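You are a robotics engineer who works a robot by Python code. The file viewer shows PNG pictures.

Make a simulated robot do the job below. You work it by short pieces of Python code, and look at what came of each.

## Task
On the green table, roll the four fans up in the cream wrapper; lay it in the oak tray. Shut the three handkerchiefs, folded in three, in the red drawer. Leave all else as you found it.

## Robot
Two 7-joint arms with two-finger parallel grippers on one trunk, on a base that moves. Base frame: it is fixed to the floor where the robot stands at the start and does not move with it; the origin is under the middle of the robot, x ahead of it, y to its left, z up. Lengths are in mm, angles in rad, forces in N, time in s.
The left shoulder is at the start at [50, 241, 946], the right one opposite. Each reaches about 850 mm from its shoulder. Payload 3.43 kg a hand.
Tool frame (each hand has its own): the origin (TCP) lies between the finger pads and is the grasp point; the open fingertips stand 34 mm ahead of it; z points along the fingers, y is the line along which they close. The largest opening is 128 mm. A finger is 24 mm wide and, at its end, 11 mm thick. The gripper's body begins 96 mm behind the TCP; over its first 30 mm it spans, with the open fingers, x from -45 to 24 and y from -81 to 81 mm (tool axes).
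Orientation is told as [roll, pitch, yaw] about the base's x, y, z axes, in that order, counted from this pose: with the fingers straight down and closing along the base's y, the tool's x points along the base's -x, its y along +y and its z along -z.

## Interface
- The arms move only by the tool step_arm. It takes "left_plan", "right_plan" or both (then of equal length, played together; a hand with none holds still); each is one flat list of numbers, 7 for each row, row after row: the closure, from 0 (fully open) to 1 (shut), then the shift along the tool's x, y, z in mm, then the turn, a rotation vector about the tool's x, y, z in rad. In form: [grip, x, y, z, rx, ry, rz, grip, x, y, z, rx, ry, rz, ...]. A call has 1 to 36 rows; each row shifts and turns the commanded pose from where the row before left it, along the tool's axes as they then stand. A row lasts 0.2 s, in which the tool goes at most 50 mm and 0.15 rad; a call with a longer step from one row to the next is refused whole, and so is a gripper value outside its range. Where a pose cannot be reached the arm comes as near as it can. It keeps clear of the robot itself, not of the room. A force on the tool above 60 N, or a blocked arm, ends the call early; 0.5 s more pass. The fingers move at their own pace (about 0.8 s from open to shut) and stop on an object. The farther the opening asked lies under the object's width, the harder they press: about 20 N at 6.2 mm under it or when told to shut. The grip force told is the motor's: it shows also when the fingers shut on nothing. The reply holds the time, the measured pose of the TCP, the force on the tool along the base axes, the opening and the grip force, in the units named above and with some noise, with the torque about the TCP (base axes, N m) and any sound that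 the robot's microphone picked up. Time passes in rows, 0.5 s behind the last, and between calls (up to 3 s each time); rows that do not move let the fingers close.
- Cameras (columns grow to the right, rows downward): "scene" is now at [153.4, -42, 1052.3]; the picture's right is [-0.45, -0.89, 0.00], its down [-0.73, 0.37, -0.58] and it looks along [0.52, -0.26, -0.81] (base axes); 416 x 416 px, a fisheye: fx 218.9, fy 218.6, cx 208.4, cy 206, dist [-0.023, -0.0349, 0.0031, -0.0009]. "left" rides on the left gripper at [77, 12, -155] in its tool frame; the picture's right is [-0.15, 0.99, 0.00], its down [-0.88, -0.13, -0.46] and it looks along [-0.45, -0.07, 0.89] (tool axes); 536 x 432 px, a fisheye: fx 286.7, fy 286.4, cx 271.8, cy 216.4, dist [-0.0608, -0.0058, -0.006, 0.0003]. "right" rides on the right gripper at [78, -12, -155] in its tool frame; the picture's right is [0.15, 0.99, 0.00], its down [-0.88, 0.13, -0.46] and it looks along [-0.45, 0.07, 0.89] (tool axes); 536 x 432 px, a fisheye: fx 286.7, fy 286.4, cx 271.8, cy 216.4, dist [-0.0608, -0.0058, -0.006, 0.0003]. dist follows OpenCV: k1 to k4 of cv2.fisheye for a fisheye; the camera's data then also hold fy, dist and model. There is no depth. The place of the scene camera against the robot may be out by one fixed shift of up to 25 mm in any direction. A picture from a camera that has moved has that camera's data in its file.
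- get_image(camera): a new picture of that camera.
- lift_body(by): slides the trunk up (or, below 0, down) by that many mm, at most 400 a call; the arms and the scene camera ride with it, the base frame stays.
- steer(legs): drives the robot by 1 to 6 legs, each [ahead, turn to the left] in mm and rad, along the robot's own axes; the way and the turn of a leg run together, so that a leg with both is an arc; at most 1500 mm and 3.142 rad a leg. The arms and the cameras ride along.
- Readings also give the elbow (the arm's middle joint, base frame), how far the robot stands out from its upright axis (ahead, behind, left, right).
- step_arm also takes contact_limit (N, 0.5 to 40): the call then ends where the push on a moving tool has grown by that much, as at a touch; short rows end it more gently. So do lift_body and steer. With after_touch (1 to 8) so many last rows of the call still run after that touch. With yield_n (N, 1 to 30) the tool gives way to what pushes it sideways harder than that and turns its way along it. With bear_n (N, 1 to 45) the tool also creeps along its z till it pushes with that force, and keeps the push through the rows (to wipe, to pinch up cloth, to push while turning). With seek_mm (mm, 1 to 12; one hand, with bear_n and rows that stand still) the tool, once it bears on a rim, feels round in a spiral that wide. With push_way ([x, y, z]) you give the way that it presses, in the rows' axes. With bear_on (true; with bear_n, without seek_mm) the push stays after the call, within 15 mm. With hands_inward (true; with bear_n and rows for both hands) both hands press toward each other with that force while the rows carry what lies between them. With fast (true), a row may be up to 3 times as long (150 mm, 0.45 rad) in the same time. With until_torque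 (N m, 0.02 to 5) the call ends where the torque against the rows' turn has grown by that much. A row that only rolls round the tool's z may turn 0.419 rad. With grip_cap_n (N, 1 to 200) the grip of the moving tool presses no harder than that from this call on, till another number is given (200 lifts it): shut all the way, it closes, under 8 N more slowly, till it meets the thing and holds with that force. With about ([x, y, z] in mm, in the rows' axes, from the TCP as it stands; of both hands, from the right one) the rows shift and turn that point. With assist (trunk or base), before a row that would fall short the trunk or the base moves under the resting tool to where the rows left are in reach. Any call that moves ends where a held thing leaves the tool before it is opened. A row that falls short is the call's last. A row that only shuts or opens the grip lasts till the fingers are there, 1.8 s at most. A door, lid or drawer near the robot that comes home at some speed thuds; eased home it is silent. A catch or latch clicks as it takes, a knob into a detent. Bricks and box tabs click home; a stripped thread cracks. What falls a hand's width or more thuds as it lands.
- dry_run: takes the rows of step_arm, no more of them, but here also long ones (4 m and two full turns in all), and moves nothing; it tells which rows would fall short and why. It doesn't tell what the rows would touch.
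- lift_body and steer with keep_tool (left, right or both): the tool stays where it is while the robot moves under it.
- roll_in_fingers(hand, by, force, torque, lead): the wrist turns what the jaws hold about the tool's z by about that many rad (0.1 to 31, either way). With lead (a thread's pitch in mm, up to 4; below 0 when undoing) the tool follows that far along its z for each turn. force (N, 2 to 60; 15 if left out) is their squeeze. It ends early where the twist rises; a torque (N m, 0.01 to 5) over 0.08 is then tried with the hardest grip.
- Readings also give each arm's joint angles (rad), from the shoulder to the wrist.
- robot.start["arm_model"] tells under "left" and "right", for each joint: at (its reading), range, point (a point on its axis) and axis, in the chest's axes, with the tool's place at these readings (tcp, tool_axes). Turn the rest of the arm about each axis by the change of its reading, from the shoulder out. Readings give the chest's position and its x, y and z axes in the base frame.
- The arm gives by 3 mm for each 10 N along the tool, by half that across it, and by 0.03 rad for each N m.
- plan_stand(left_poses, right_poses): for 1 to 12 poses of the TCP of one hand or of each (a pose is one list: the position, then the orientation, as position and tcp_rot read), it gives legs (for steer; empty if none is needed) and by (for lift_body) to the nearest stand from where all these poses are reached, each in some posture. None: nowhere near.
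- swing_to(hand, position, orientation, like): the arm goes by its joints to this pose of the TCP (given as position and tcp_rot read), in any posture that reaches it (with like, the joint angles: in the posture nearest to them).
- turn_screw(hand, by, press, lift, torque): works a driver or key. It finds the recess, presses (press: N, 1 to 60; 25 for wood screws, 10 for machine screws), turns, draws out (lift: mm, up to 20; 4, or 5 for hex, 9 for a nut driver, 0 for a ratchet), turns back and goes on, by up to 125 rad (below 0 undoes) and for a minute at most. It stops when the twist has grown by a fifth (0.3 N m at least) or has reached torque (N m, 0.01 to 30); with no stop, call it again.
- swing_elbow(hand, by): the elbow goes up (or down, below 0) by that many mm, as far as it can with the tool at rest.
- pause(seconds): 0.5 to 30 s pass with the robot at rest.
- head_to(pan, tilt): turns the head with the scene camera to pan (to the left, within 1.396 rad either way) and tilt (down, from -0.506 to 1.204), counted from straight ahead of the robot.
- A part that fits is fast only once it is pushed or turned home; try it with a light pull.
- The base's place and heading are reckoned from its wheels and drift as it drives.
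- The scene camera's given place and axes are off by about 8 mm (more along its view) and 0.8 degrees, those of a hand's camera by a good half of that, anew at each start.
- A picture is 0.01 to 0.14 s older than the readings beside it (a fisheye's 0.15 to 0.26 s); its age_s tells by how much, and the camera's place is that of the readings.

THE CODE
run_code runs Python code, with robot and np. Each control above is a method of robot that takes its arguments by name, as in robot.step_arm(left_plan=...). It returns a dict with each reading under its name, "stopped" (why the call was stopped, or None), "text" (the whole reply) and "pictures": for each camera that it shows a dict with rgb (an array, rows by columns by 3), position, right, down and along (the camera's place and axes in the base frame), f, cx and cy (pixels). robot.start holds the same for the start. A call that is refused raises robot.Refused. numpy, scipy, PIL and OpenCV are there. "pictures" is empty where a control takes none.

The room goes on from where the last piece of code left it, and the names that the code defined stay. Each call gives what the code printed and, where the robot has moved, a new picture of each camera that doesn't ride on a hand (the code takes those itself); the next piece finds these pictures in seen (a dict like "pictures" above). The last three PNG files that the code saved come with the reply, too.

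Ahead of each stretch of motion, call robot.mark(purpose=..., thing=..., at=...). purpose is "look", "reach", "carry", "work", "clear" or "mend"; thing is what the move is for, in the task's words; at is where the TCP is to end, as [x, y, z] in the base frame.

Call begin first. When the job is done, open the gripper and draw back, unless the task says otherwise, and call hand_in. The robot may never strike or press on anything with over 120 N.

Request:
begin()

```text
The code runs in /workdir/runs/start0.
time: 0.0
left_position: [466.7, 38.5, 850.1]
left_tcp_rot: [0.003, 0.002, 0.0]
left_ft_force: [0.0, 0.0, 0.0]
left_torque: [0.0, 0.0, 0.0]
left_gripper_width: 127.8
left_finger_force: 0.0
left_joint angles: [1.885, 0.274, -1.559, 1.442, -1.281, 1.709, -1.953]
left_elbow: [339.0, 306.0, 1040.0]
right_position: [347.6, -270.4, 814.4]
right_tcp_rot: [0.0, 0.0, 0.0]
right_ft_force: [0.0, 0.0, 0.0]
right_torque: [0.0, 0.0, 0.0]
right_gripper_width: 127.8
right_finger_force: 0.1
right_joint angles: [2.0, 1.154, -1.676, 2.183, -1.262, 1.707, -2.1]
right_elbow: [181.0, -516.9, 1004.0]
trunk travel left (down, up): [-117.0, 284.0]
robot x, y, heading: [-0.1, 1.1, 0.002]
stands out: [510.0, 280.0, 370.0, 580.0]
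chest position: [-0.0, -0.0, 946.1]
chest axes: [[1.0, 0.0, 0.0], [0.0, 1.0, 0.0], [0.0, 0.0, 1.0]]
head pan, tilt: [-0.466, 0.949]
at 0 s; pictures: scene
```

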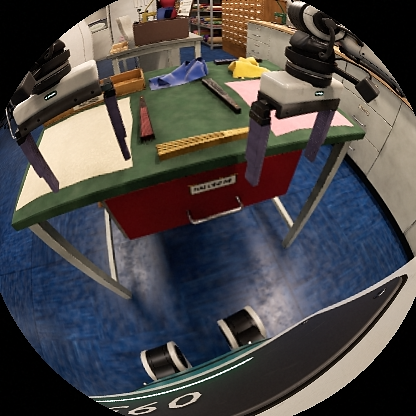

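```python
import numpy as np, cv2
from PIL import Image
print(robot.start.keys())
for k,v in robot.start.items():
    if k not in ('pictures','text'): print(k, v)
def save(p,name,s=2):
    im=Image.fromarray(p['rgb']); im=im.resize((im.width*s,im.height*s),Image.LANCZOS); im.save(name)
P={}
for c in ['scene','left','right']:
    r=robot.get_image(camera=c)
    p=r['pictures'][c]; P[c]=p
    print({k:v for k,v in p.items() if k!='rgb'})
    save(p,c+'.png',3 if c=='scene' else 2)
```

```text
dict_keys(['stopped', 'text', 'time', 'left_position', 'left_tcp_rot', 'left_ft_force', 'left_torque', 'left_gripper_width', 'left_finger_force', 'left_joint angles', 'left_elbow', 'right_position', 'right_tcp_rot', 'right_ft_force', 'right_torque', 'right_gripper_width', 'right_finger_force', 'right_joint angles', 'right_elbow', 'trunk travel left (down, up)', 'robot x, y, heading', 'stands out', 'chest position', 'chest axes', 'head pan, tilt', 'pictures', 'arm_model'])
stopped None
time 0.0
left_position [466.7, 38.5, 850.1]
left_tcp_rot [0.003, 0.002, 0.0]
left_ft_force [0.0, 0.0, 0.0]
left_torque [0.0, 0.0, 0.0]
left_gripper_width 127.8
left_finger_force 0.0
left_joint angles [1.885, 0.274, -1.559, 1.442, -1.281, 1.709, -1.953]
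left_elbow [339.0, 306.0, 1040.0]
right_position [347.6, -270.4, 814.4]
right_tcp_rot [0.0, 0.0, 0.0]
right_ft_force [0.0, 0.0, 0.0]
right_torque [0.0, 0.0, 0.0]
right_gripper_width 127.8
right_finger_force 0.1
right_joint angles [2.0, 1.154, -1.676, 2.183, -1.262, 1.707, -2.1]
right_elbow [181.0, -516.9, 1004.0]
trunk travel left (down, up) [-117.0, 284.0]
robot x, y, heading [-0.1, 1.1, 0.002]
stands out [510.0, 280.0, 370.0, 580.0]
chest position [-0.0, -0.0, 946.1]
chest axes [[1.0, 0.0, 0.0], [0.0, 1.0, 0.0], [0.0, 0.0, 1.0]]
head pan, tilt [-0.466, 0.949]
arm_model {'left': {'at': [1.88548, 0.27402, -1.55806, 1.44147, -1.2802, 1.70833, -1.9532], 'range': [[-1.15192, 2.96706], [-0.40143, 2.56563], [-2.56563, 2.56563], [0.03491, 2.51327], [-2.86234, 2.86234], [-2.00713, 2.00713], [-3.00197, 3.00197]], 'point': [[50.0, 176.8, 0.0], [50.0, 241.2, 0.0], [135.1, 266.3, 27.7], [338.8, 305.8, 94.3], [391.8, 225.4, 112.8], [467.2, 37.8, 140.0], [467.1, 37.9, 85.0]], 'axis': [[0.0, -1.0, 0.0], [-0.3095, 0.0, 0.9509], [-0.9154, -0.2706, -0.2979], [0.3127, -0.0122, -0.9498], [-0.3694, 0.9196, -0.1335], [0.928, 0.3726, -0.0008], [0.0021, -0.003, 1.0]], 'slides': [False, False, False, False, False, False, False], 'tcp': [466.7, 38.5, -96.0], 'tool_axes': [[-1.0, 0.0005, 0.0021], [0.0005, 1.0, 0.003], [-0.0021, 0.003, -1.0]]}, 'right': {'at': [1.99997, 1.15454, -1.67569, 2.18376, -1.2624, 1.70606, -2.1005], 'range': [[-1.15192, 2.96706], [-0.40143, 2.56563], [-2.56563, 2.56563], [0.03491, 2.51327], [-2.86234, 2.86234], [-2.00713, 2.00713], [-3.00197, 3.00197]], 'point': [[50.0, -176.7, 0.0], [50.0, -241.1, 0.0], [84.2, -326.2, 15.6], [181.4, -516.6, 57.8], [245.5, -444.9, 76.8], [347.6, -270.4, 104.3], [347.6, -270.4, 49.3]], 'axis': [[0.0, -1.0, 0.0], [0.4161, 0.0, -0.9093], [0.3677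, -0.9146, 0.1683], [-0.3267, 0.0423, 0.9442], [0.5006, 0.8551, 0.1349], [-0.863, 0.5052, 0.0002], [-0.0001, 0.0001, -1.0]], 'slides': [False, False, False, False, False, False, False], 'tcp': [347.6, -270.4, -131.7], 'tool_axes': [[-1.0, -0.0001, 0.0001], [-0.0001, 1.0, 0.0001], [-0.0001, 0.0001, -1.0]]}}
{'position': array([ 153.4,  -42. , 1052.3]), 'right': array([-0.4495, -0.8933,  0.    ]), 'down': array([-0.7262,  0.3655, -0.5823]), 'along': array([ 0.5202, -0.2618, -0.813 ]), 'f': 218.9, 'cx': 208.4, 'cy': 206.0, 'fy': 218.6, 'dist': array([-0.023 , -0.0349,  0.0031, -0.0009]), 'model': 'fisheye', 'age_s': 0.229}
{'position': array([ 389.7,   49.4, 1005.8]), 'right': array([0.1476, 0.989 , 0.0019]), 'down': array([ 0.8812, -0.1325,  0.4537]), 'along': array([ 0.449 , -0.0653, -0.8912]), 'f': 286.7, 'cx': 271.8, 'cy': 216.4, 'fy': 286.4, 'dist': array([-0.0608, -0.0058, -0.006 ,  0.0003]), 'model': 'fisheye', 'age_s': 0.183}
{'position': array([ 269.4, -281.4,  970.8]), 'right': array([-1.458e-01,  9.893e-01, -7.000e-04]), 'down': array([0.8807, 0.1302, 0.4555]), 'along': array([ 0.4507,  0.0658, -0.8903]), 'f': 286.7, 'cx': 271.8, 'cy': 216.4, 'fy': 286.4, 'dist': array([-0.0608, -0.0058, -0.006 ,  0.0003]), 'model': 'fisheye', 'age_s': 0.182}
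at 0 s; pictures: scene.png, left.png, right.png
```

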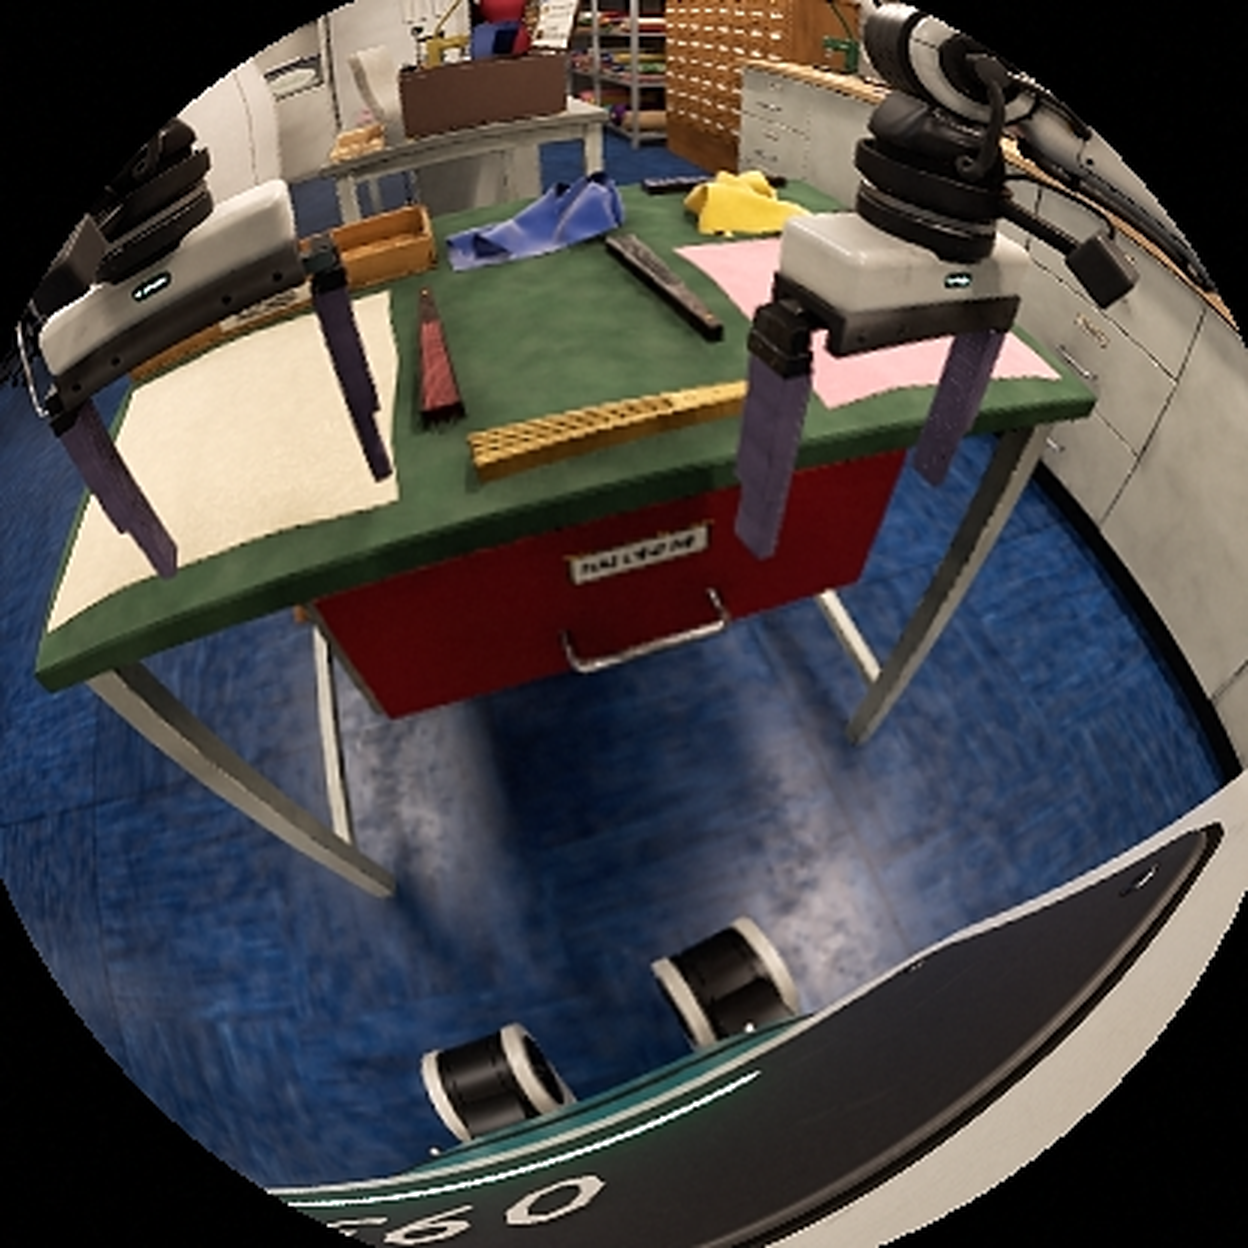

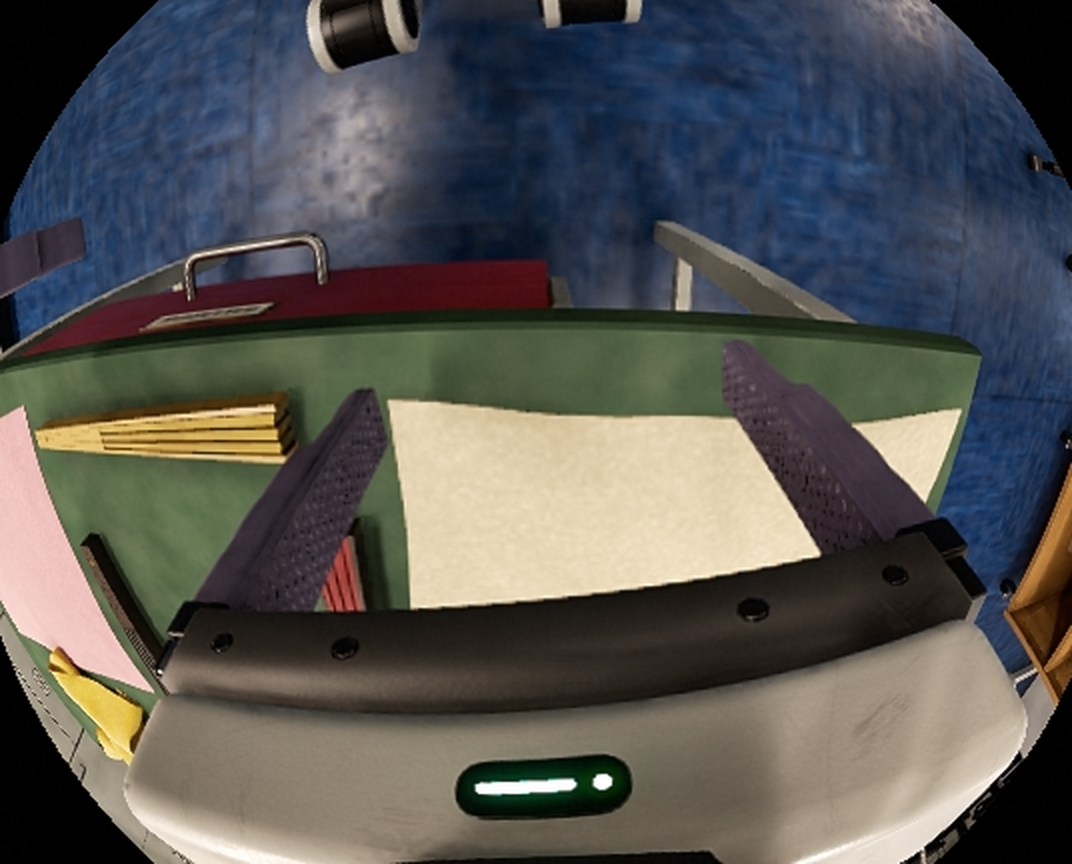

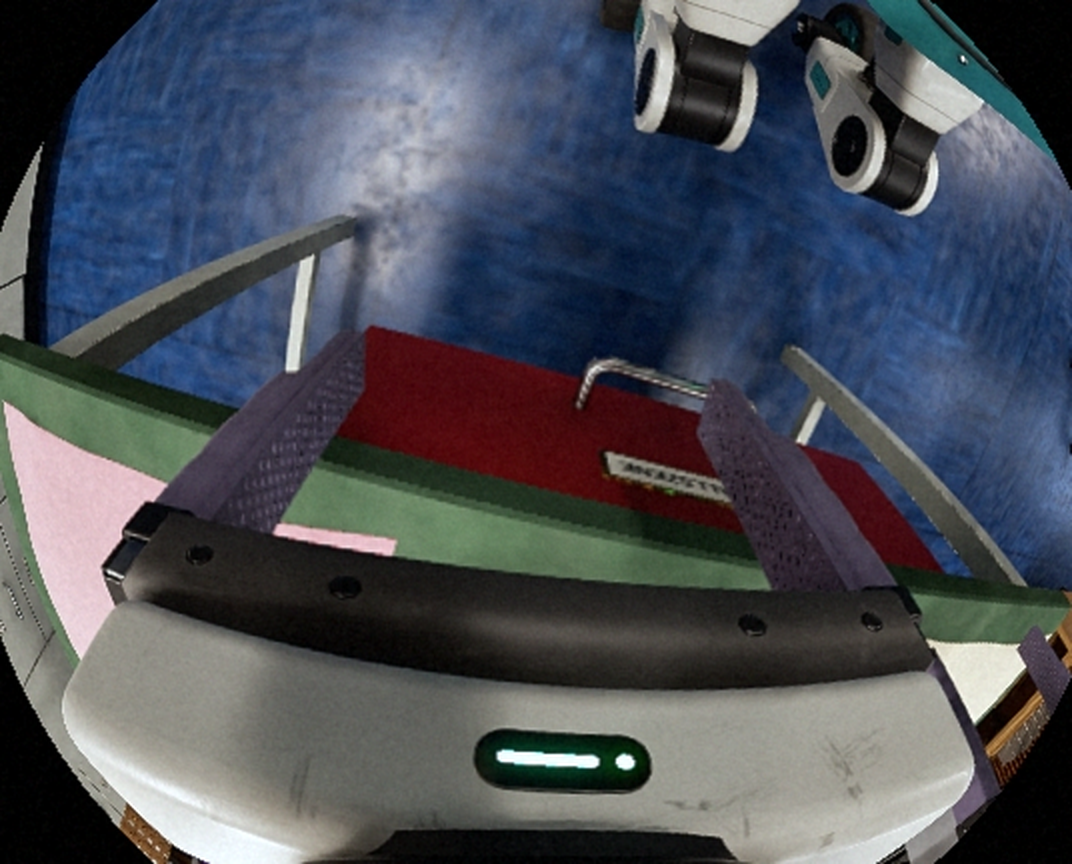

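```python
def ray(p,u,v):
    K=np.array([[p['f'],0,p['cx']],[0,p['fy'],p['cy']],[0,0,1.]])
    x=(u-p['cx'])/p['f']; y=(v-p['cy'])/p['fy']
    rd=np.hypot(x,y); th=rd; k=p['dist']
    for _ in range(30):
        f=th*(1+k[0]*th**2+k[1]*th**4+k[2]*th**6+k[3]*th**8)-rd
        df=1+3*k[0]*th**2+5*k[1]*th**4+7*k[2]*th**6+9*k[3]*th**8
        th-=f/df
    s=np.sin(th)/max(rd,1e-9)
    d=x*s*p['right']+y*s*p['down']+np.cos(th)*p['along']
    return np.array(p['position'],float),d/np.linalg.norm(d)
def proj(p,X):
    X=np.asarray(X,float); d=X-p['position']
    x=d@p['right'];y=d@p['down'];z=d@p['along']
    r=np.hypot(x,y); th=np.arctan2(r,z); k=p['dist']
    rd=th*(1+k[0]*th**2+k[1]*th**4+k[2]*th**6+k[3]*th**8)
    s=rd/np.maximum(r,1e-9)
    return np.stack([p['cx']+p['f']*x*s,p['cy']+p['fy']*y*s],-1)
def onz(p,u,v,z):
    o,d=ray(p,u,v); return o+d*(z-o[2])/d[2]
def tri(*obs):
    A=np.zeros((3,3));b=np.zeros(3);R=[]
    for p,u,v in obs:
        o,d=ray(p,u,v);M=np.eye(3)-np.outer(d,d);A+=M;b+=M@o;R.append((o,M))
    X=np.linalg.solve(A,b)
    return X.round(1),[round(float(np.linalg.norm(M@(X-o))),1) for o,M in R]
def ortho(p,z,x0,x1,y0,y1,s=1.0,grid=50,name=None):
    # top view: x up, y left
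    xs=np.arange(x1,x0,-1/s); ys=np.arange(y1,y0,-1/s)
    X,Y=np.meshgrid(xs,ys,indexing='ij')
    pts=np.stack([X,Y,np.full_like(X,z)],-1)
    uv=proj(p,pts).astype(np.float32)
    im=cv2.remap(p['rgb'],uv[...,0],uv[...,1],cv2.INTER_CUBIC)
    d=pts-p['position']; cosang=(d@p['along'])/np.linalg.norm(d,axis=-1)
    im[cosang<0.2]=0
    im=np.ascontiguousarray(im)
    if grid:
        ov=im.copy()
        for x in np.arange(np.ceil(x0/grid)*grid,x1,grid):
            r=int(round((x1-x)*s)); cv2.line(ov,(0,r),(im.shape[1],r),(0,255,255),1)
        for y in np.arange(np.ceil(y0/grid)*grid,y1,grid):
            c=int(round((y1-y)*s)); cv2.line(ov,(c,0),(c,im.shape[0]),(0,255,255),1)
        im=cv2.addWeighted(im,0.75,ov,0.25,0)
        for x in np.arange(np.ceil(x0/grid)*grid,x1,grid):
            r=int(round((x1-x)*s)); cv2.putText(im,str(int(x)),(2,r-2),0,0.4,(255,255,0),1)
        for y in np.arange(np.ceil(y0/grid)*grid,y1,grid):
            c=int(round((y1-y)*s)); cv2.putText(im,str(int(y)),(c+2,12),0,0.4,(255,255,0),1)
    if name: Image.fromarray(im).save(name)
    return im
S,L,R_=P['scene'],P['left'],P['right']
def s3(u,v): return (S,(u+.5)/3-.5,(v+.5)/3-.5)
def l2(u,v): return (L,(u+.5)/2-.5,(v+.5)/2-.5)
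def r2(u,v): return (R_,(u+.5)/2-.5,(v+.5)/2-.5)
print('wrap near right',tri(s3(398,499),l2(388,400)))
print('wrap near left',tri(s3(48,631),l2(962,409)))
print('pink near left',tri(s3(829,408),l2(24,406),r2(396,541)))
print('pink near right',tri(s3(1061,378),r2(4,403)))
print('table near left',tri(s3(36,672),l2(981,355)))
print('drawer bottom left',tri(s3(391,718),l2(546,261),r2(862,463)))
print('drawer bottom right',tri(s3(858,581),r2(370,326)))
print('handle R base',tri(s3(712,594),l2(191,298),r2(579,407)))
print('handle L base',tri(s3(565,636),l2(322,282)))
print('leg left',tri(s3(390,892),l2(660,226),r2(790,349)))
```

```text
wrap near right (array([482.6, -40.3, 770.5]), [3.9, 3.9])
wrap near left (array([531.2, 278.3, 765.9]), [1.2, 1.2])
pink near left (array([ 426.5, -328.8,  781.5]), [12.7, 8.1, 5.9])
pink near right (array([ 334.1, -471.7,  859.6]), [8.8, 8.8])
table near left (array([499.6, 294.4, 761.4]), [1.0, 1.0])
drawer bottom left (array([459. ,  36.7, 574.7]), [7.5, 5.4, 3.9])
drawer bottom right (array([ 379.1, -381.2,  622.1]), [5.4, 5.4])
handle R base (array([ 417.3, -241.4,  630.3]), [10.6, 6.4, 5.1])
handle L base (array([ 442.2, -128.7,  608.1]), [4.2, 4.2])
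leg left (array([518.8, 239.4, -28.6]), [10.9, 6.8, 5.1])
at 0 s; pictures: none, as the robot has not moved
```

```python
ortho(S,760,300,1100,-800,450,1.0,100,'a.png')
ortho(L,760,300,1100,-800,450,1.0,100,'b.png')
ortho(R_,760,300,1100,-800,450,1.0,100,'c.png');
```

```text
at 0 s; pictures: a.png, b.png, c.png
```

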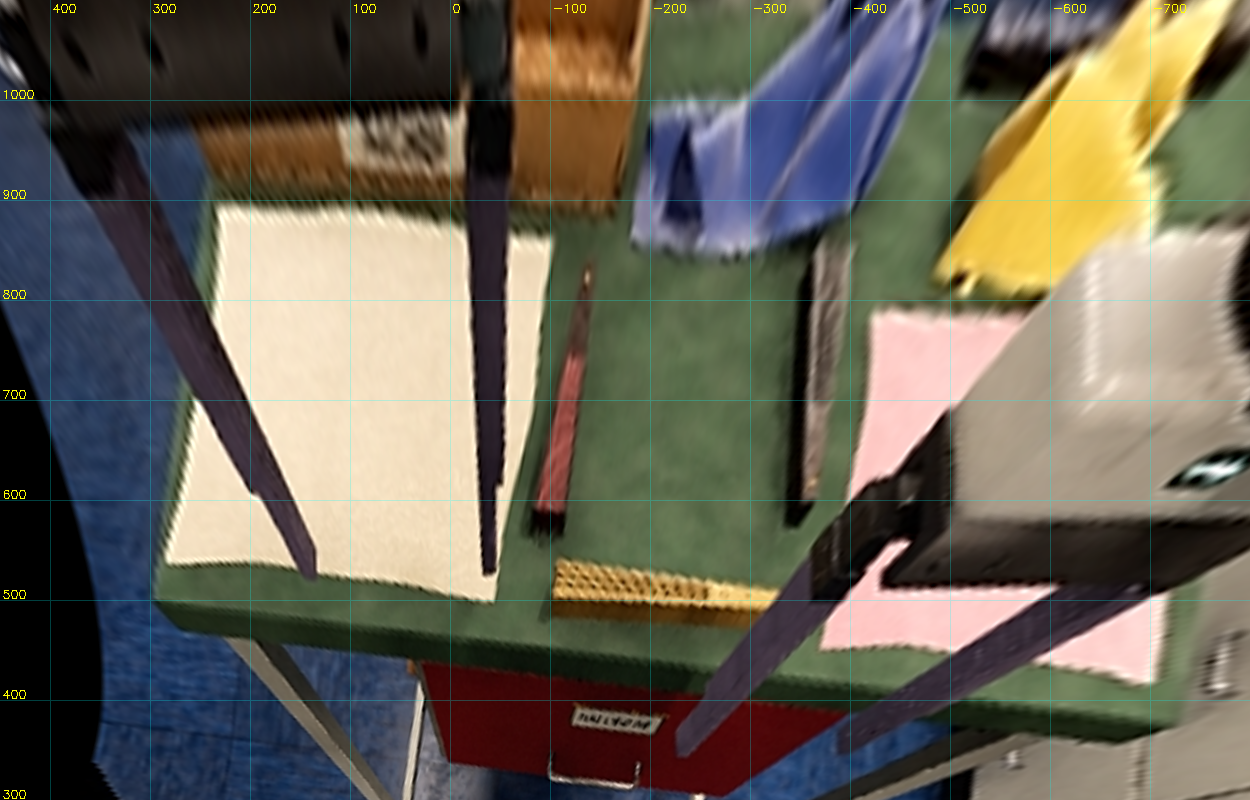

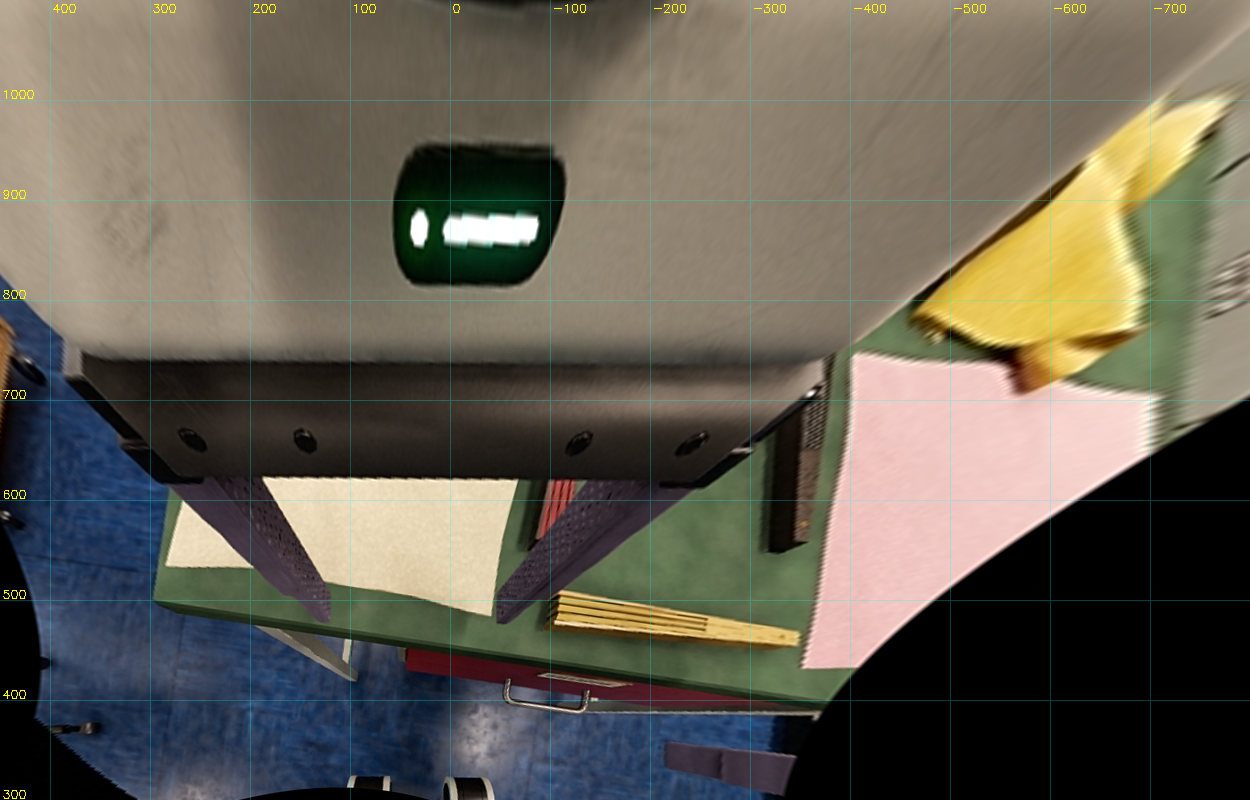

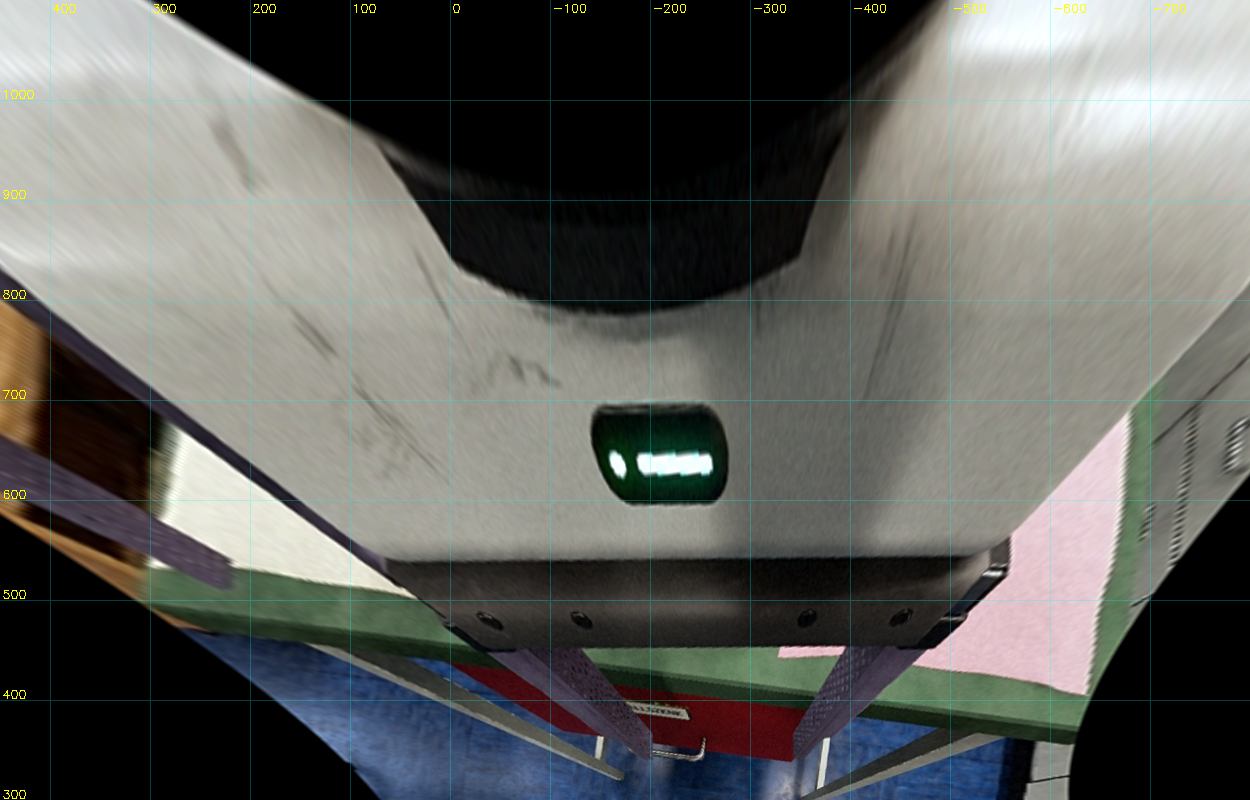

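```python
print('left wheel',tri(s3(497,1085),l2(592,5),r2(870,165)))
print('right wheel',tri(s3(728,985),l2(362,30),r2(695,95)))
robot.mark(purpose='look',thing='green table',at=[466.7,38.5,1050])
r=robot.lift_body(by=200); print(r['text'])
r=robot.head_to(pan=-0.3,tilt=0.75); print(r['text'])
def pics(cams=('scene','left','right')):
    return {c:robot.get_image(camera=c)['pictures'][c] for c in cams}
P1=pics()
save(P1['scene'],'scene.png',3); save(P1['left'],'left.png'); save(P1['right'],'right.png')
```

```text
left wheel (array([150. , 144.6, 259.5]), [17.2, 12.1, 10.6])
right wheel (array([ 149.3, -140.6,  335.6]), [17.6, 10.9, 9.7])
time: 3.2
left_position: [466.5, 38.6, 1049.3]
left_tcp_rot: [0.003, 0.002, 0.0]
left_ft_force: [-2.2, 0.0, 2.4]
left_torque: [0.1, -0.15, 0.17]
left_gripper_width: 127.8
left_finger_force: 0.0
left_joint angles: [1.881, 0.276, -1.557, 1.445, -1.285, 1.707, -1.95]
left_elbow: [339.0, 306.0, 1240.0]
right_position: [347.7, -270.4, 1013.2]
right_tcp_rot: [0.0, 0.0, 0.0]
right_ft_force: [-0.2, 0.8, -0.3]
right_torque: [0.02, -0.01, 0.05]
right_gripper_width: 127.8
right_finger_force: 0.0
right_joint angles: [1.988, 1.155, -1.67, 2.187, -1.269, 1.703, -2.1]
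right_elbow: [182.0, -517.0, 1203.0]
trunk travel left (down, up): [-317.0, 84.0]
robot x, y, heading: [-0.1, 1.1, 0.002]
stands out: [510.0, 280.0, 370.0, 580.0]
chest position: [0.1, -0.0, 1147.2]
chest axes: [[1.0, 0.0, -0.0001], [0.0, 1.0, 0.0], [0.0001, 0.0, 1.0]]
head pan, tilt: [-0.466, 0.949]
time: 4.4
left_position: [466.6, 38.6, 1049.9]
left_tcp_rot: [0.003, 0.002, 0.0]
left_ft_force: [-3.0, -0.7, 2.5]
left_torque: [0.14, -0.31, 0.12]
left_gripper_width: 127.8
left_finger_force: 0.0
left_joint angles: [1.881, 0.276, -1.557, 1.443, -1.283, 1.707, -1.951]
left_elbow: [339.0, 306.0, 1240.0]
right_position: [347.6, -270.3, 1014.3]
right_tcp_rot: [0.0, 0.0, 0.0]
right_ft_force: [-0.5, 0.9, -0.8]
right_torque: [0.02, -0.06, -0.02]
right_gripper_width: 127.8
right_finger_force: 0.2
right_joint angles: [1.99, 1.155, -1.669, 2.185, -1.267, 1.707, -2.1]
right_elbow: [182.0, -517.0, 1204.0]
trunk travel left (down, up): [-317.0, 84.0]
robot x, y, heading: [-0.1, 1.1, 0.002]
stands out: [510.0, 280.0, 370.0, 580.0]
chest position: [0.0, -0.0, 1147.2]
chest axes: [[1.0, 0.0, 0.0], [0.0, 1.0, 0.0], [0.0, 0.0, 1.0]]
head pan, tilt: [-0.302, 0.752]
at 4 s; pictures: scene, scene.png, left.png, right.png
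```

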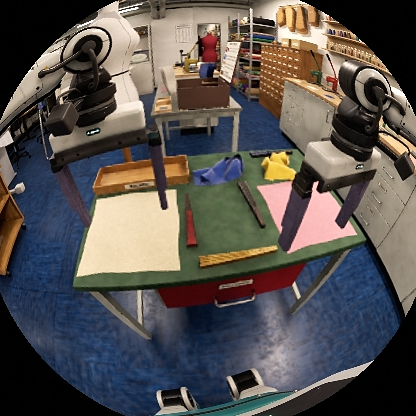

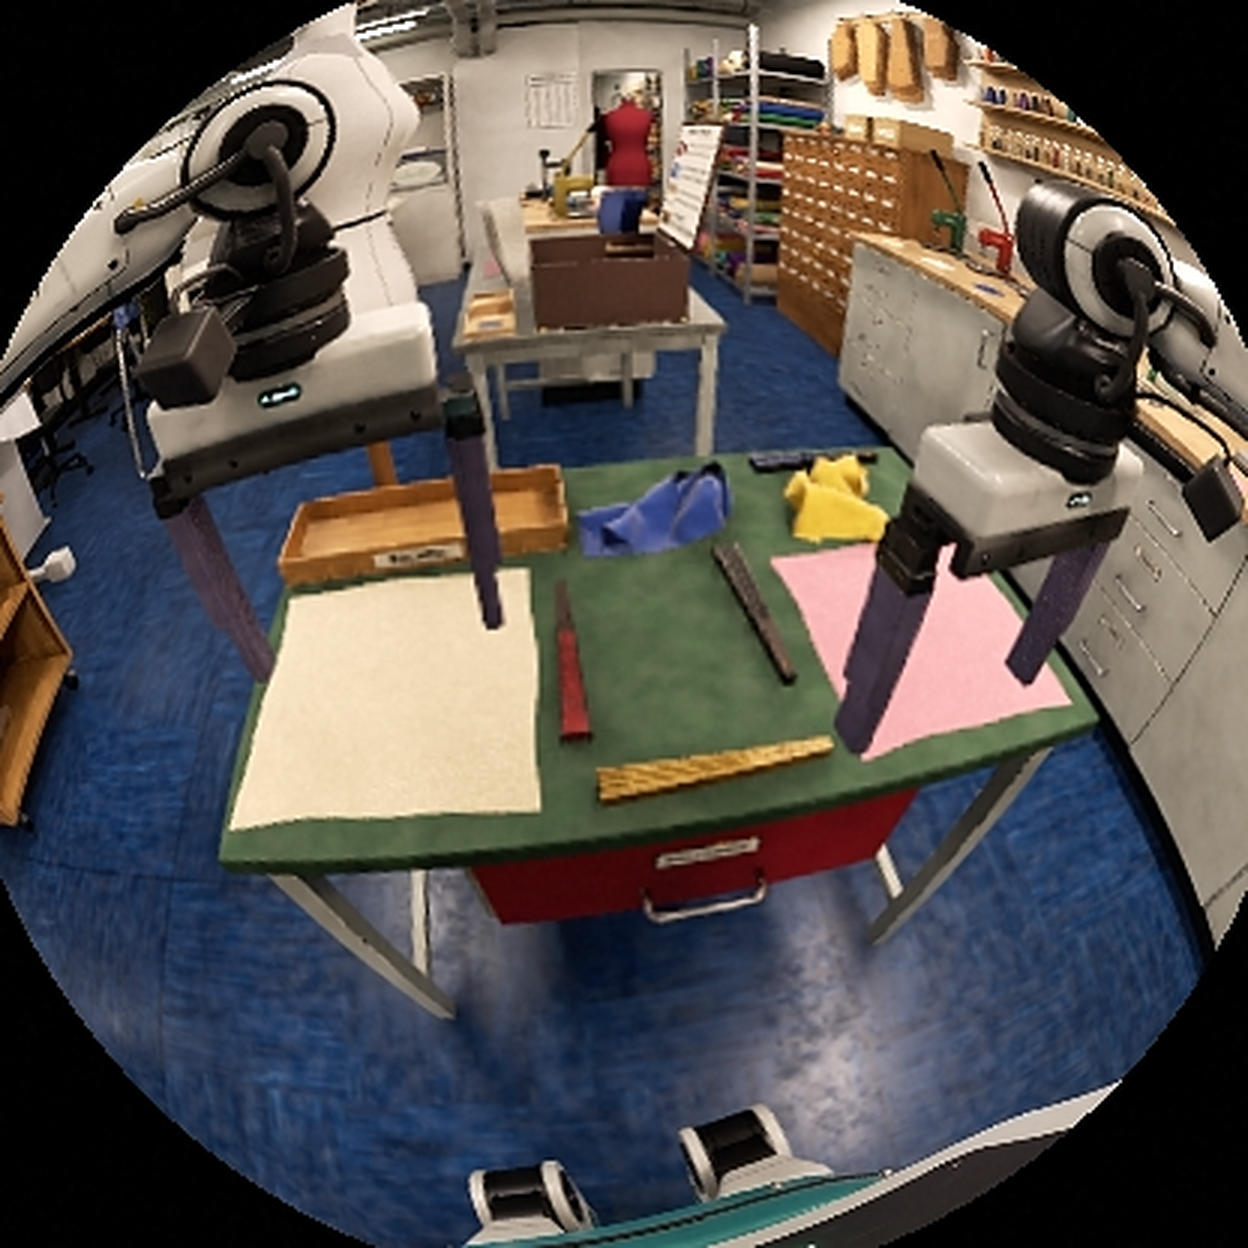

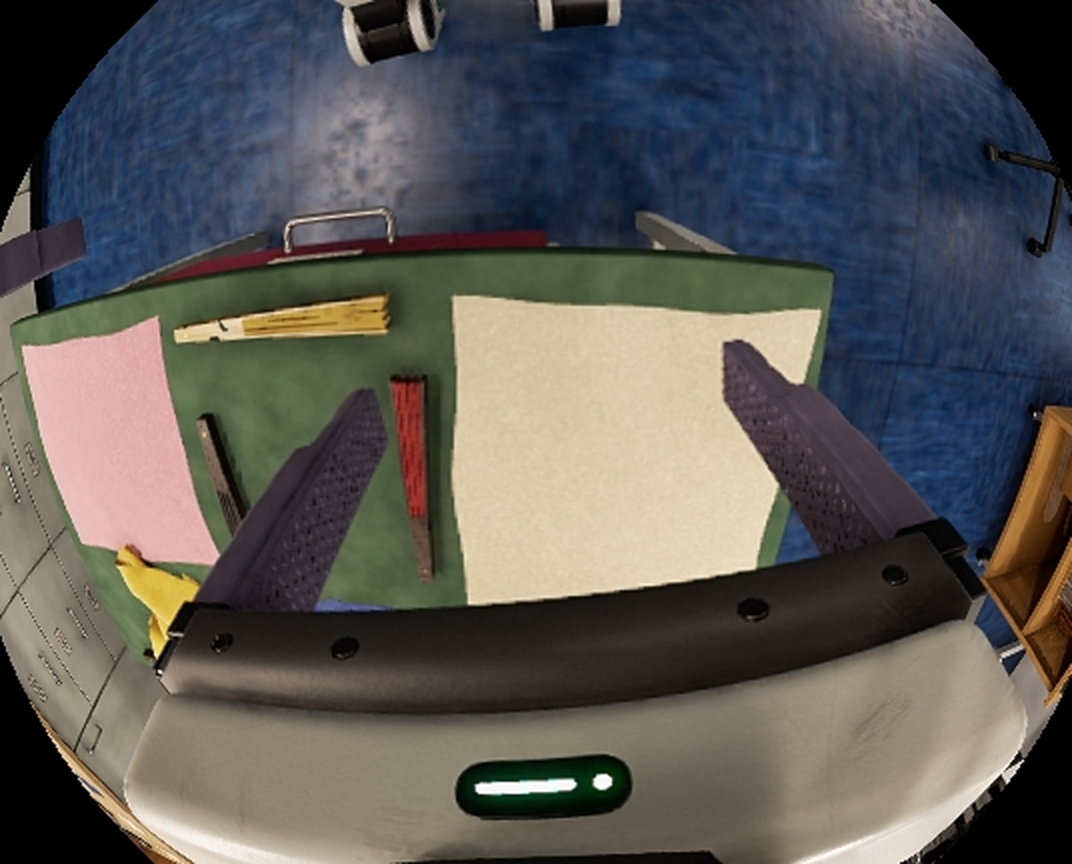

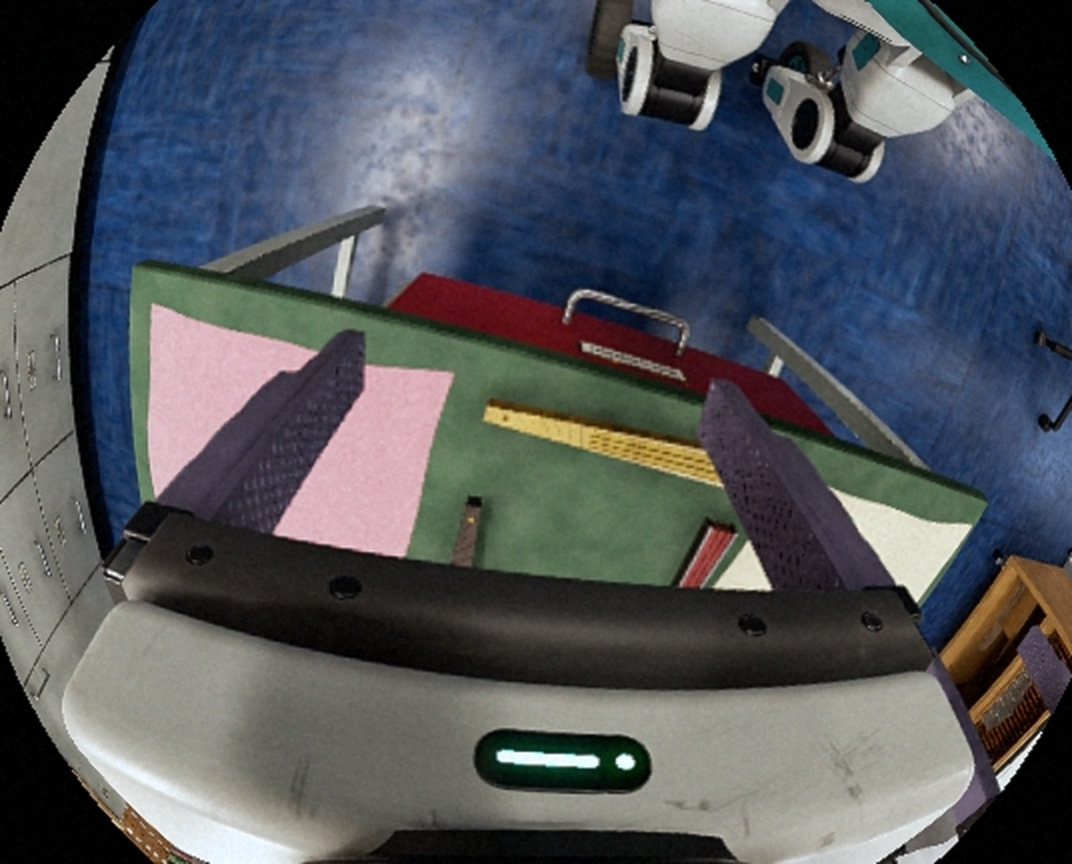

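```python
S1,L1,R1=P1['scene'],P1['left'],P1['right']
def q(p,u,v,s): return (p,(u+.5)/s-.5,(v+.5)/s-.5)
print('wrapNR L-L',tri(l2(388,400),q(L1,453,295,2)))
print('wrapNL L-L',tri(l2(962,409),q(L1,822,309,2)))
print('tableNL L-L',tri(l2(981,355),q(L1,834,271,2)))
print('pinkNL L-L',tri(l2(24,406),q(L1,158,316,2)))
print('pinkNL R-R',tri(r2(396,541),q(R1,453,373,2)))
print('pinkNL L-R',tri(q(L1,158,316,2),q(R1,453,373,2)))
print('pinkNR L-R',tri(q(L1,22,346,2),q(R1,151,304,2)))
print('pinkNR R-R',tri(r2(4,403),q(R1,151,304,2)))
print('wrapNL L-R',tri(q(L1,822,309,2),q(R1,970,524,2)))
print('tableNL L-R',tri(q(L1,834,271,2),q(R1,987,499,2)))
print('tableNR L-R',tri(q(L1,10,328,2),q(R1,134,268,2)))
print('wrapNR S-S',tri(s3(398,499),q(S1,541,810,3)))
print('wrapNL S-S',tri(s3(48,631),q(S1,230,829,3)))
print('wrapFR S-S',tri(s3(389,292),q(S1,529,568,3)))
print('pinkFL S-S',tri(s3(674,247),q(S1,771,558,3)))
print('pinkNR S-S',tri(s3(1061,378),q(S1,1071,704,3)))
print('wheel R',tri(q(L1,392,30,2),q(R1,668,95,2)), 'wheel L',tri(q(L1,578,8,2),q(R1,835,140,2)))
print('handle R base',tri(q(L1,289,252,2),q(R1,567,320,2),r2(579,407),l2(191,298)))
print('handle L base',tri(q(L1,392,242,2),q(R1,681,351,2),l2(322,282)))
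ortho(S1,750,300,1150,-800,450,1.0,100,'a.png')
ortho(L1,750,300,1150,-800,450,1.0,100,'b.png')
ortho(R1,750,300,1150,-800,450,1.0,100,'c.png');
```

```text
wrapNR L-L (array([475.7, -32.3, 782.4]), [0.3, 0.3])
wrapNL L-L (array([522.4, 265.3, 781.1]), [0.1, 0.1])
tableNL L-L (array([491.1, 278.8, 778.6]), [0.9, 0.9])
pinkNL L-L (array([ 429.4, -321. ,  778. ]), [0.4, 0.4])
pinkNL R-R (array([ 429.1, -325.1,  777.4]), [1.4, 1.4])
pinkNL L-R (array([ 430.2, -326.8,  771.9]), [0.8, 0.8])
pinkNR L-R (array([ 392.2, -607.6,  774.2]), [2.8, 2.8])
pinkNR R-R (array([ 395.3, -607.7,  776.2]), [1.2, 1.2])
wrapNL L-R (array([528. , 278.1, 757. ]), [1.9, 1.9])
tableNL L-R (array([493.8, 293.7, 753.2]), [2.6, 2.6])
tableNR L-R (array([ 359.5, -628.8,  775.3]), [1.9, 1.9])
wrapNR S-S (array([462.1, -44.9, 791. ]), [1.6, 1.6])
wrapNL S-S (array([506.7, 255.2, 784.3]), [1.1, 1.1])
wrapFR S-S (array([791.2, -99.5, 786.4]), [2.7, 2.7])
pinkFL S-S (array([ 713.6, -381.1,  796. ]), [2.1, 2.1])
pinkNR S-S (array([ 380.1, -613.1,  799.1]), [0.8, 0.8])
wheel R (array([ 129.4, -131.4,  389.2]), [4.5, 4.5]) wheel L (array([125.3, 141.8, 359.1]), [9.5, 9.5])
handle R base (array([ 419.8, -236.4,  626.3]), [1.1, 1.9, 1.2, 0.8])
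handle L base (array([ 436.3, -116.3,  623.5]), [2.1, 4.3, 2.4])
at 4 s; pictures: a.png, b.png, c.png
```

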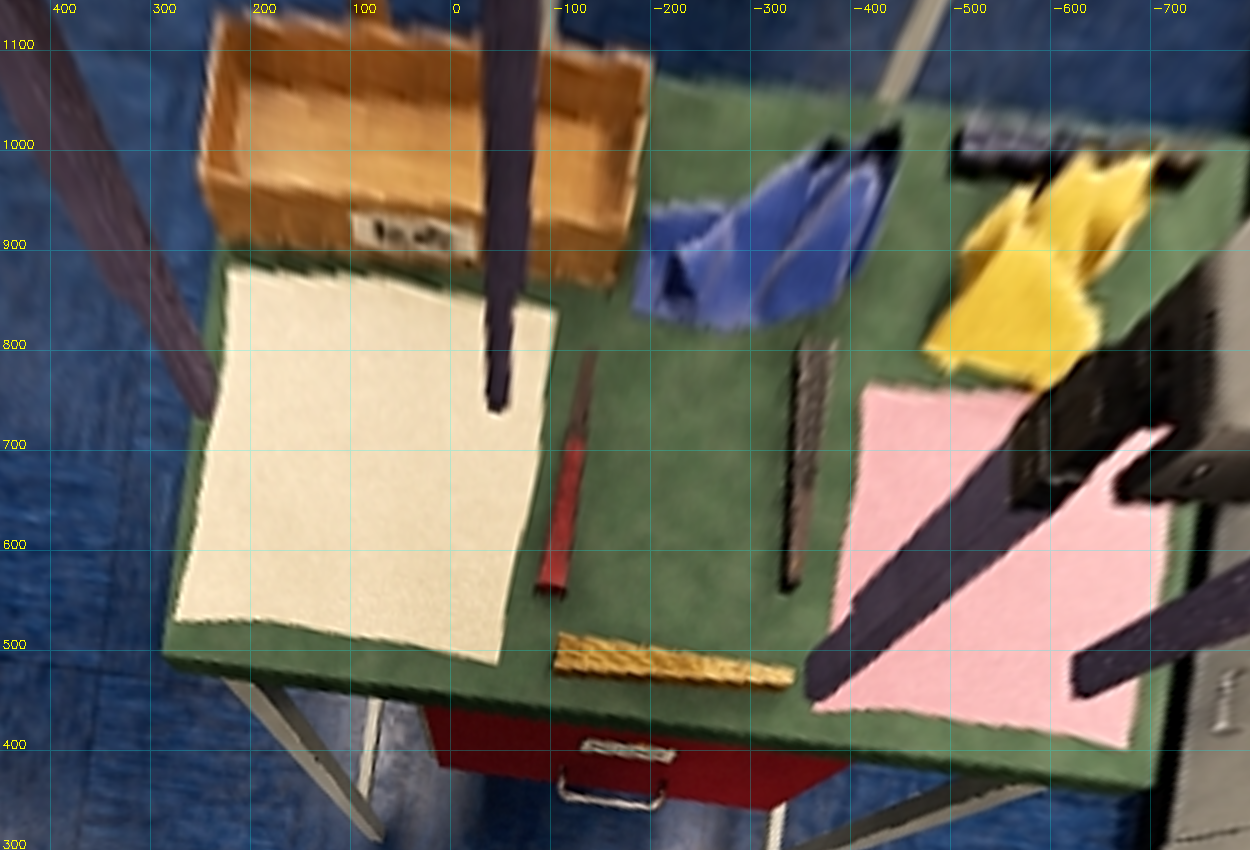

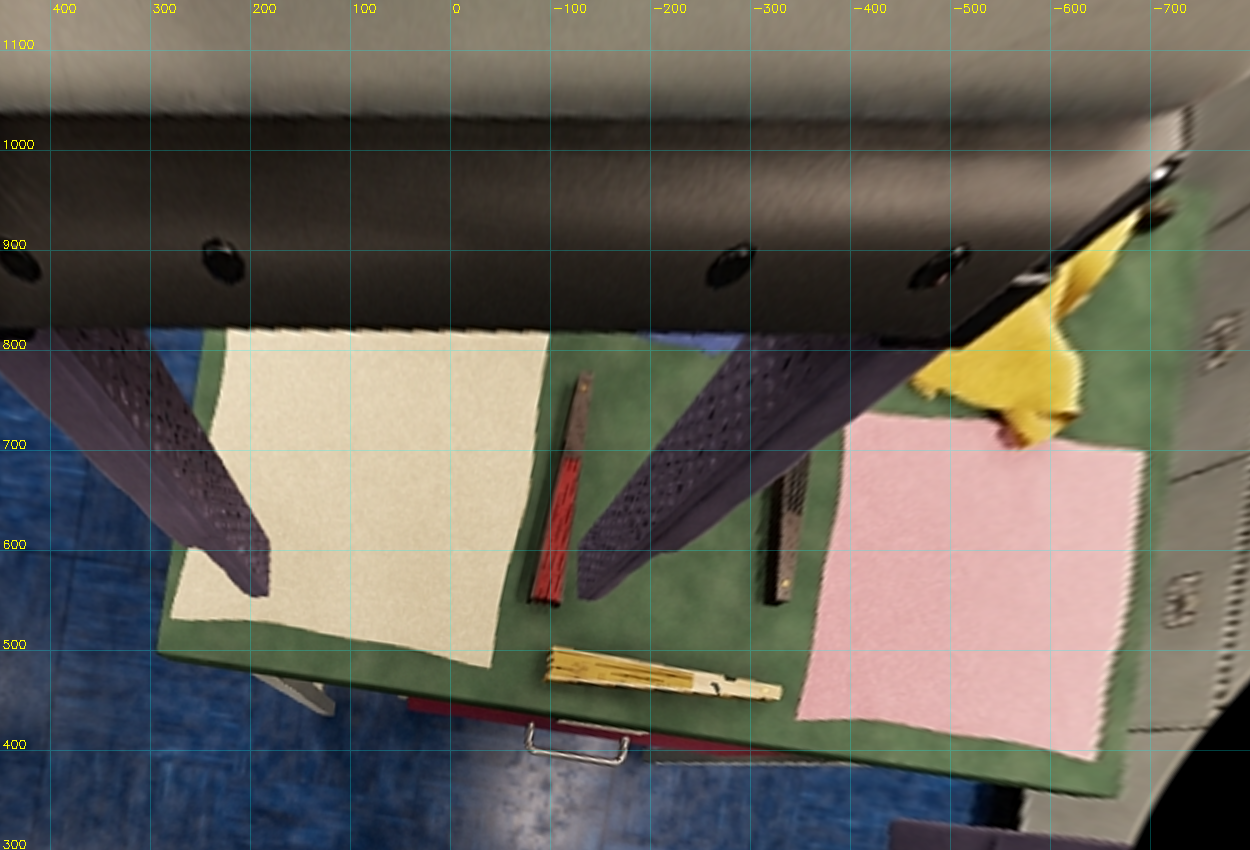

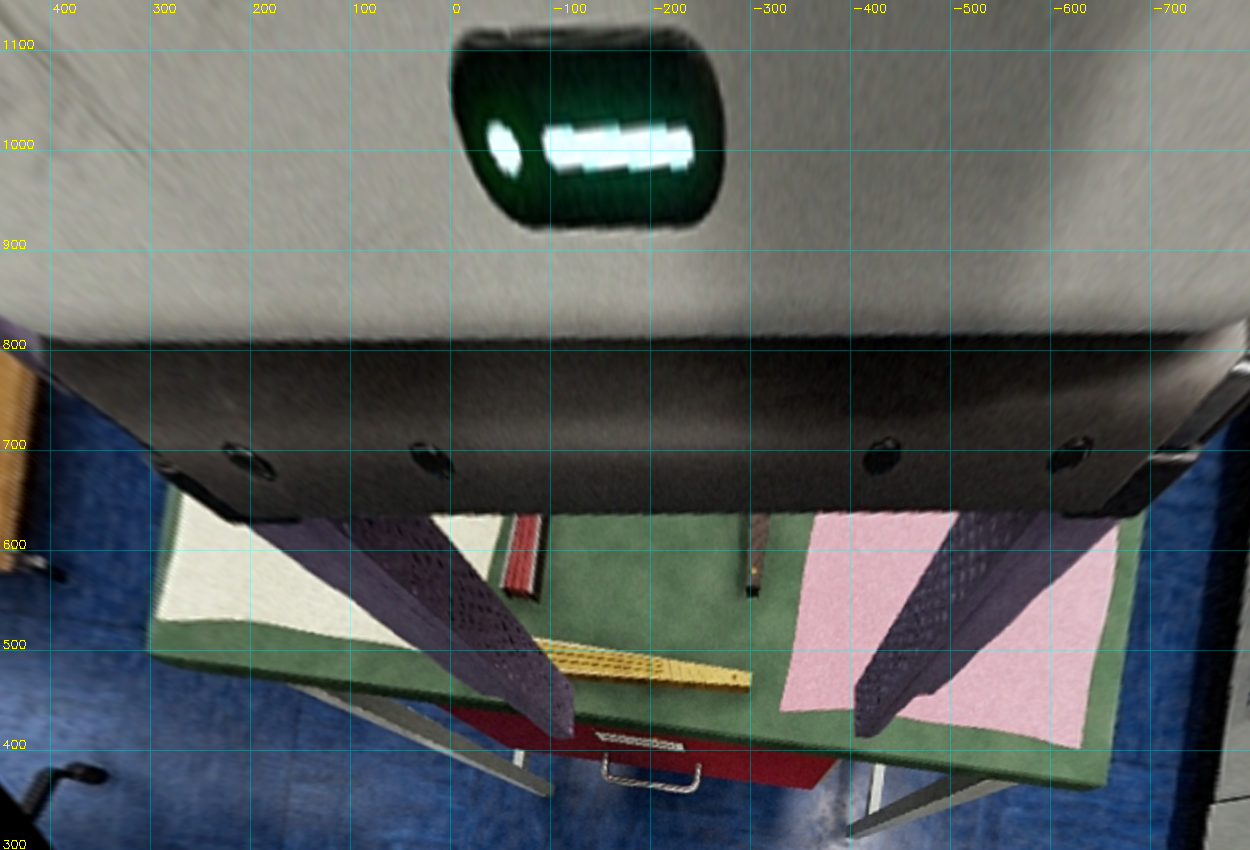

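```python
def crop(p,u0,v0,u1,v1,s,name,tick=10):
    im=cv2.resize(p['rgb'][v0:v1,u0:u1],None,fx=s,fy=s,interpolation=cv2.INTER_CUBIC)
    im=np.ascontiguousarray(im)
    for u in range((u0//tick+1)*tick,u1,tick):
        c=int((u-u0+.5)*s); cv2.line(im,(c,0),(c,6),(255,255,0),1)
        if u%(2*tick)==0: cv2.putText(im,str(u),(c-12,18),0,0.4,(255,255,0),1)
    for v in range((v0//tick+1)*tick,v1,tick):
        c=int((v-v0+.5)*s); cv2.line(im,(0,c),(6,c),(255,255,0),1)
        if v%(2*tick)==0: cv2.putText(im,str(v),(8,c+4),0,0.4,(255,255,0),1)
    Image.fromarray(im).save(name)
crop(L,0,170,240,330,5,'a.png')
crop(S1,170,135,320,215,8,'b.png')
crop(S,130,45,290,125,8,'c.png')
```

```text
at 4 s; pictures: a.png, b.png, c.png
```

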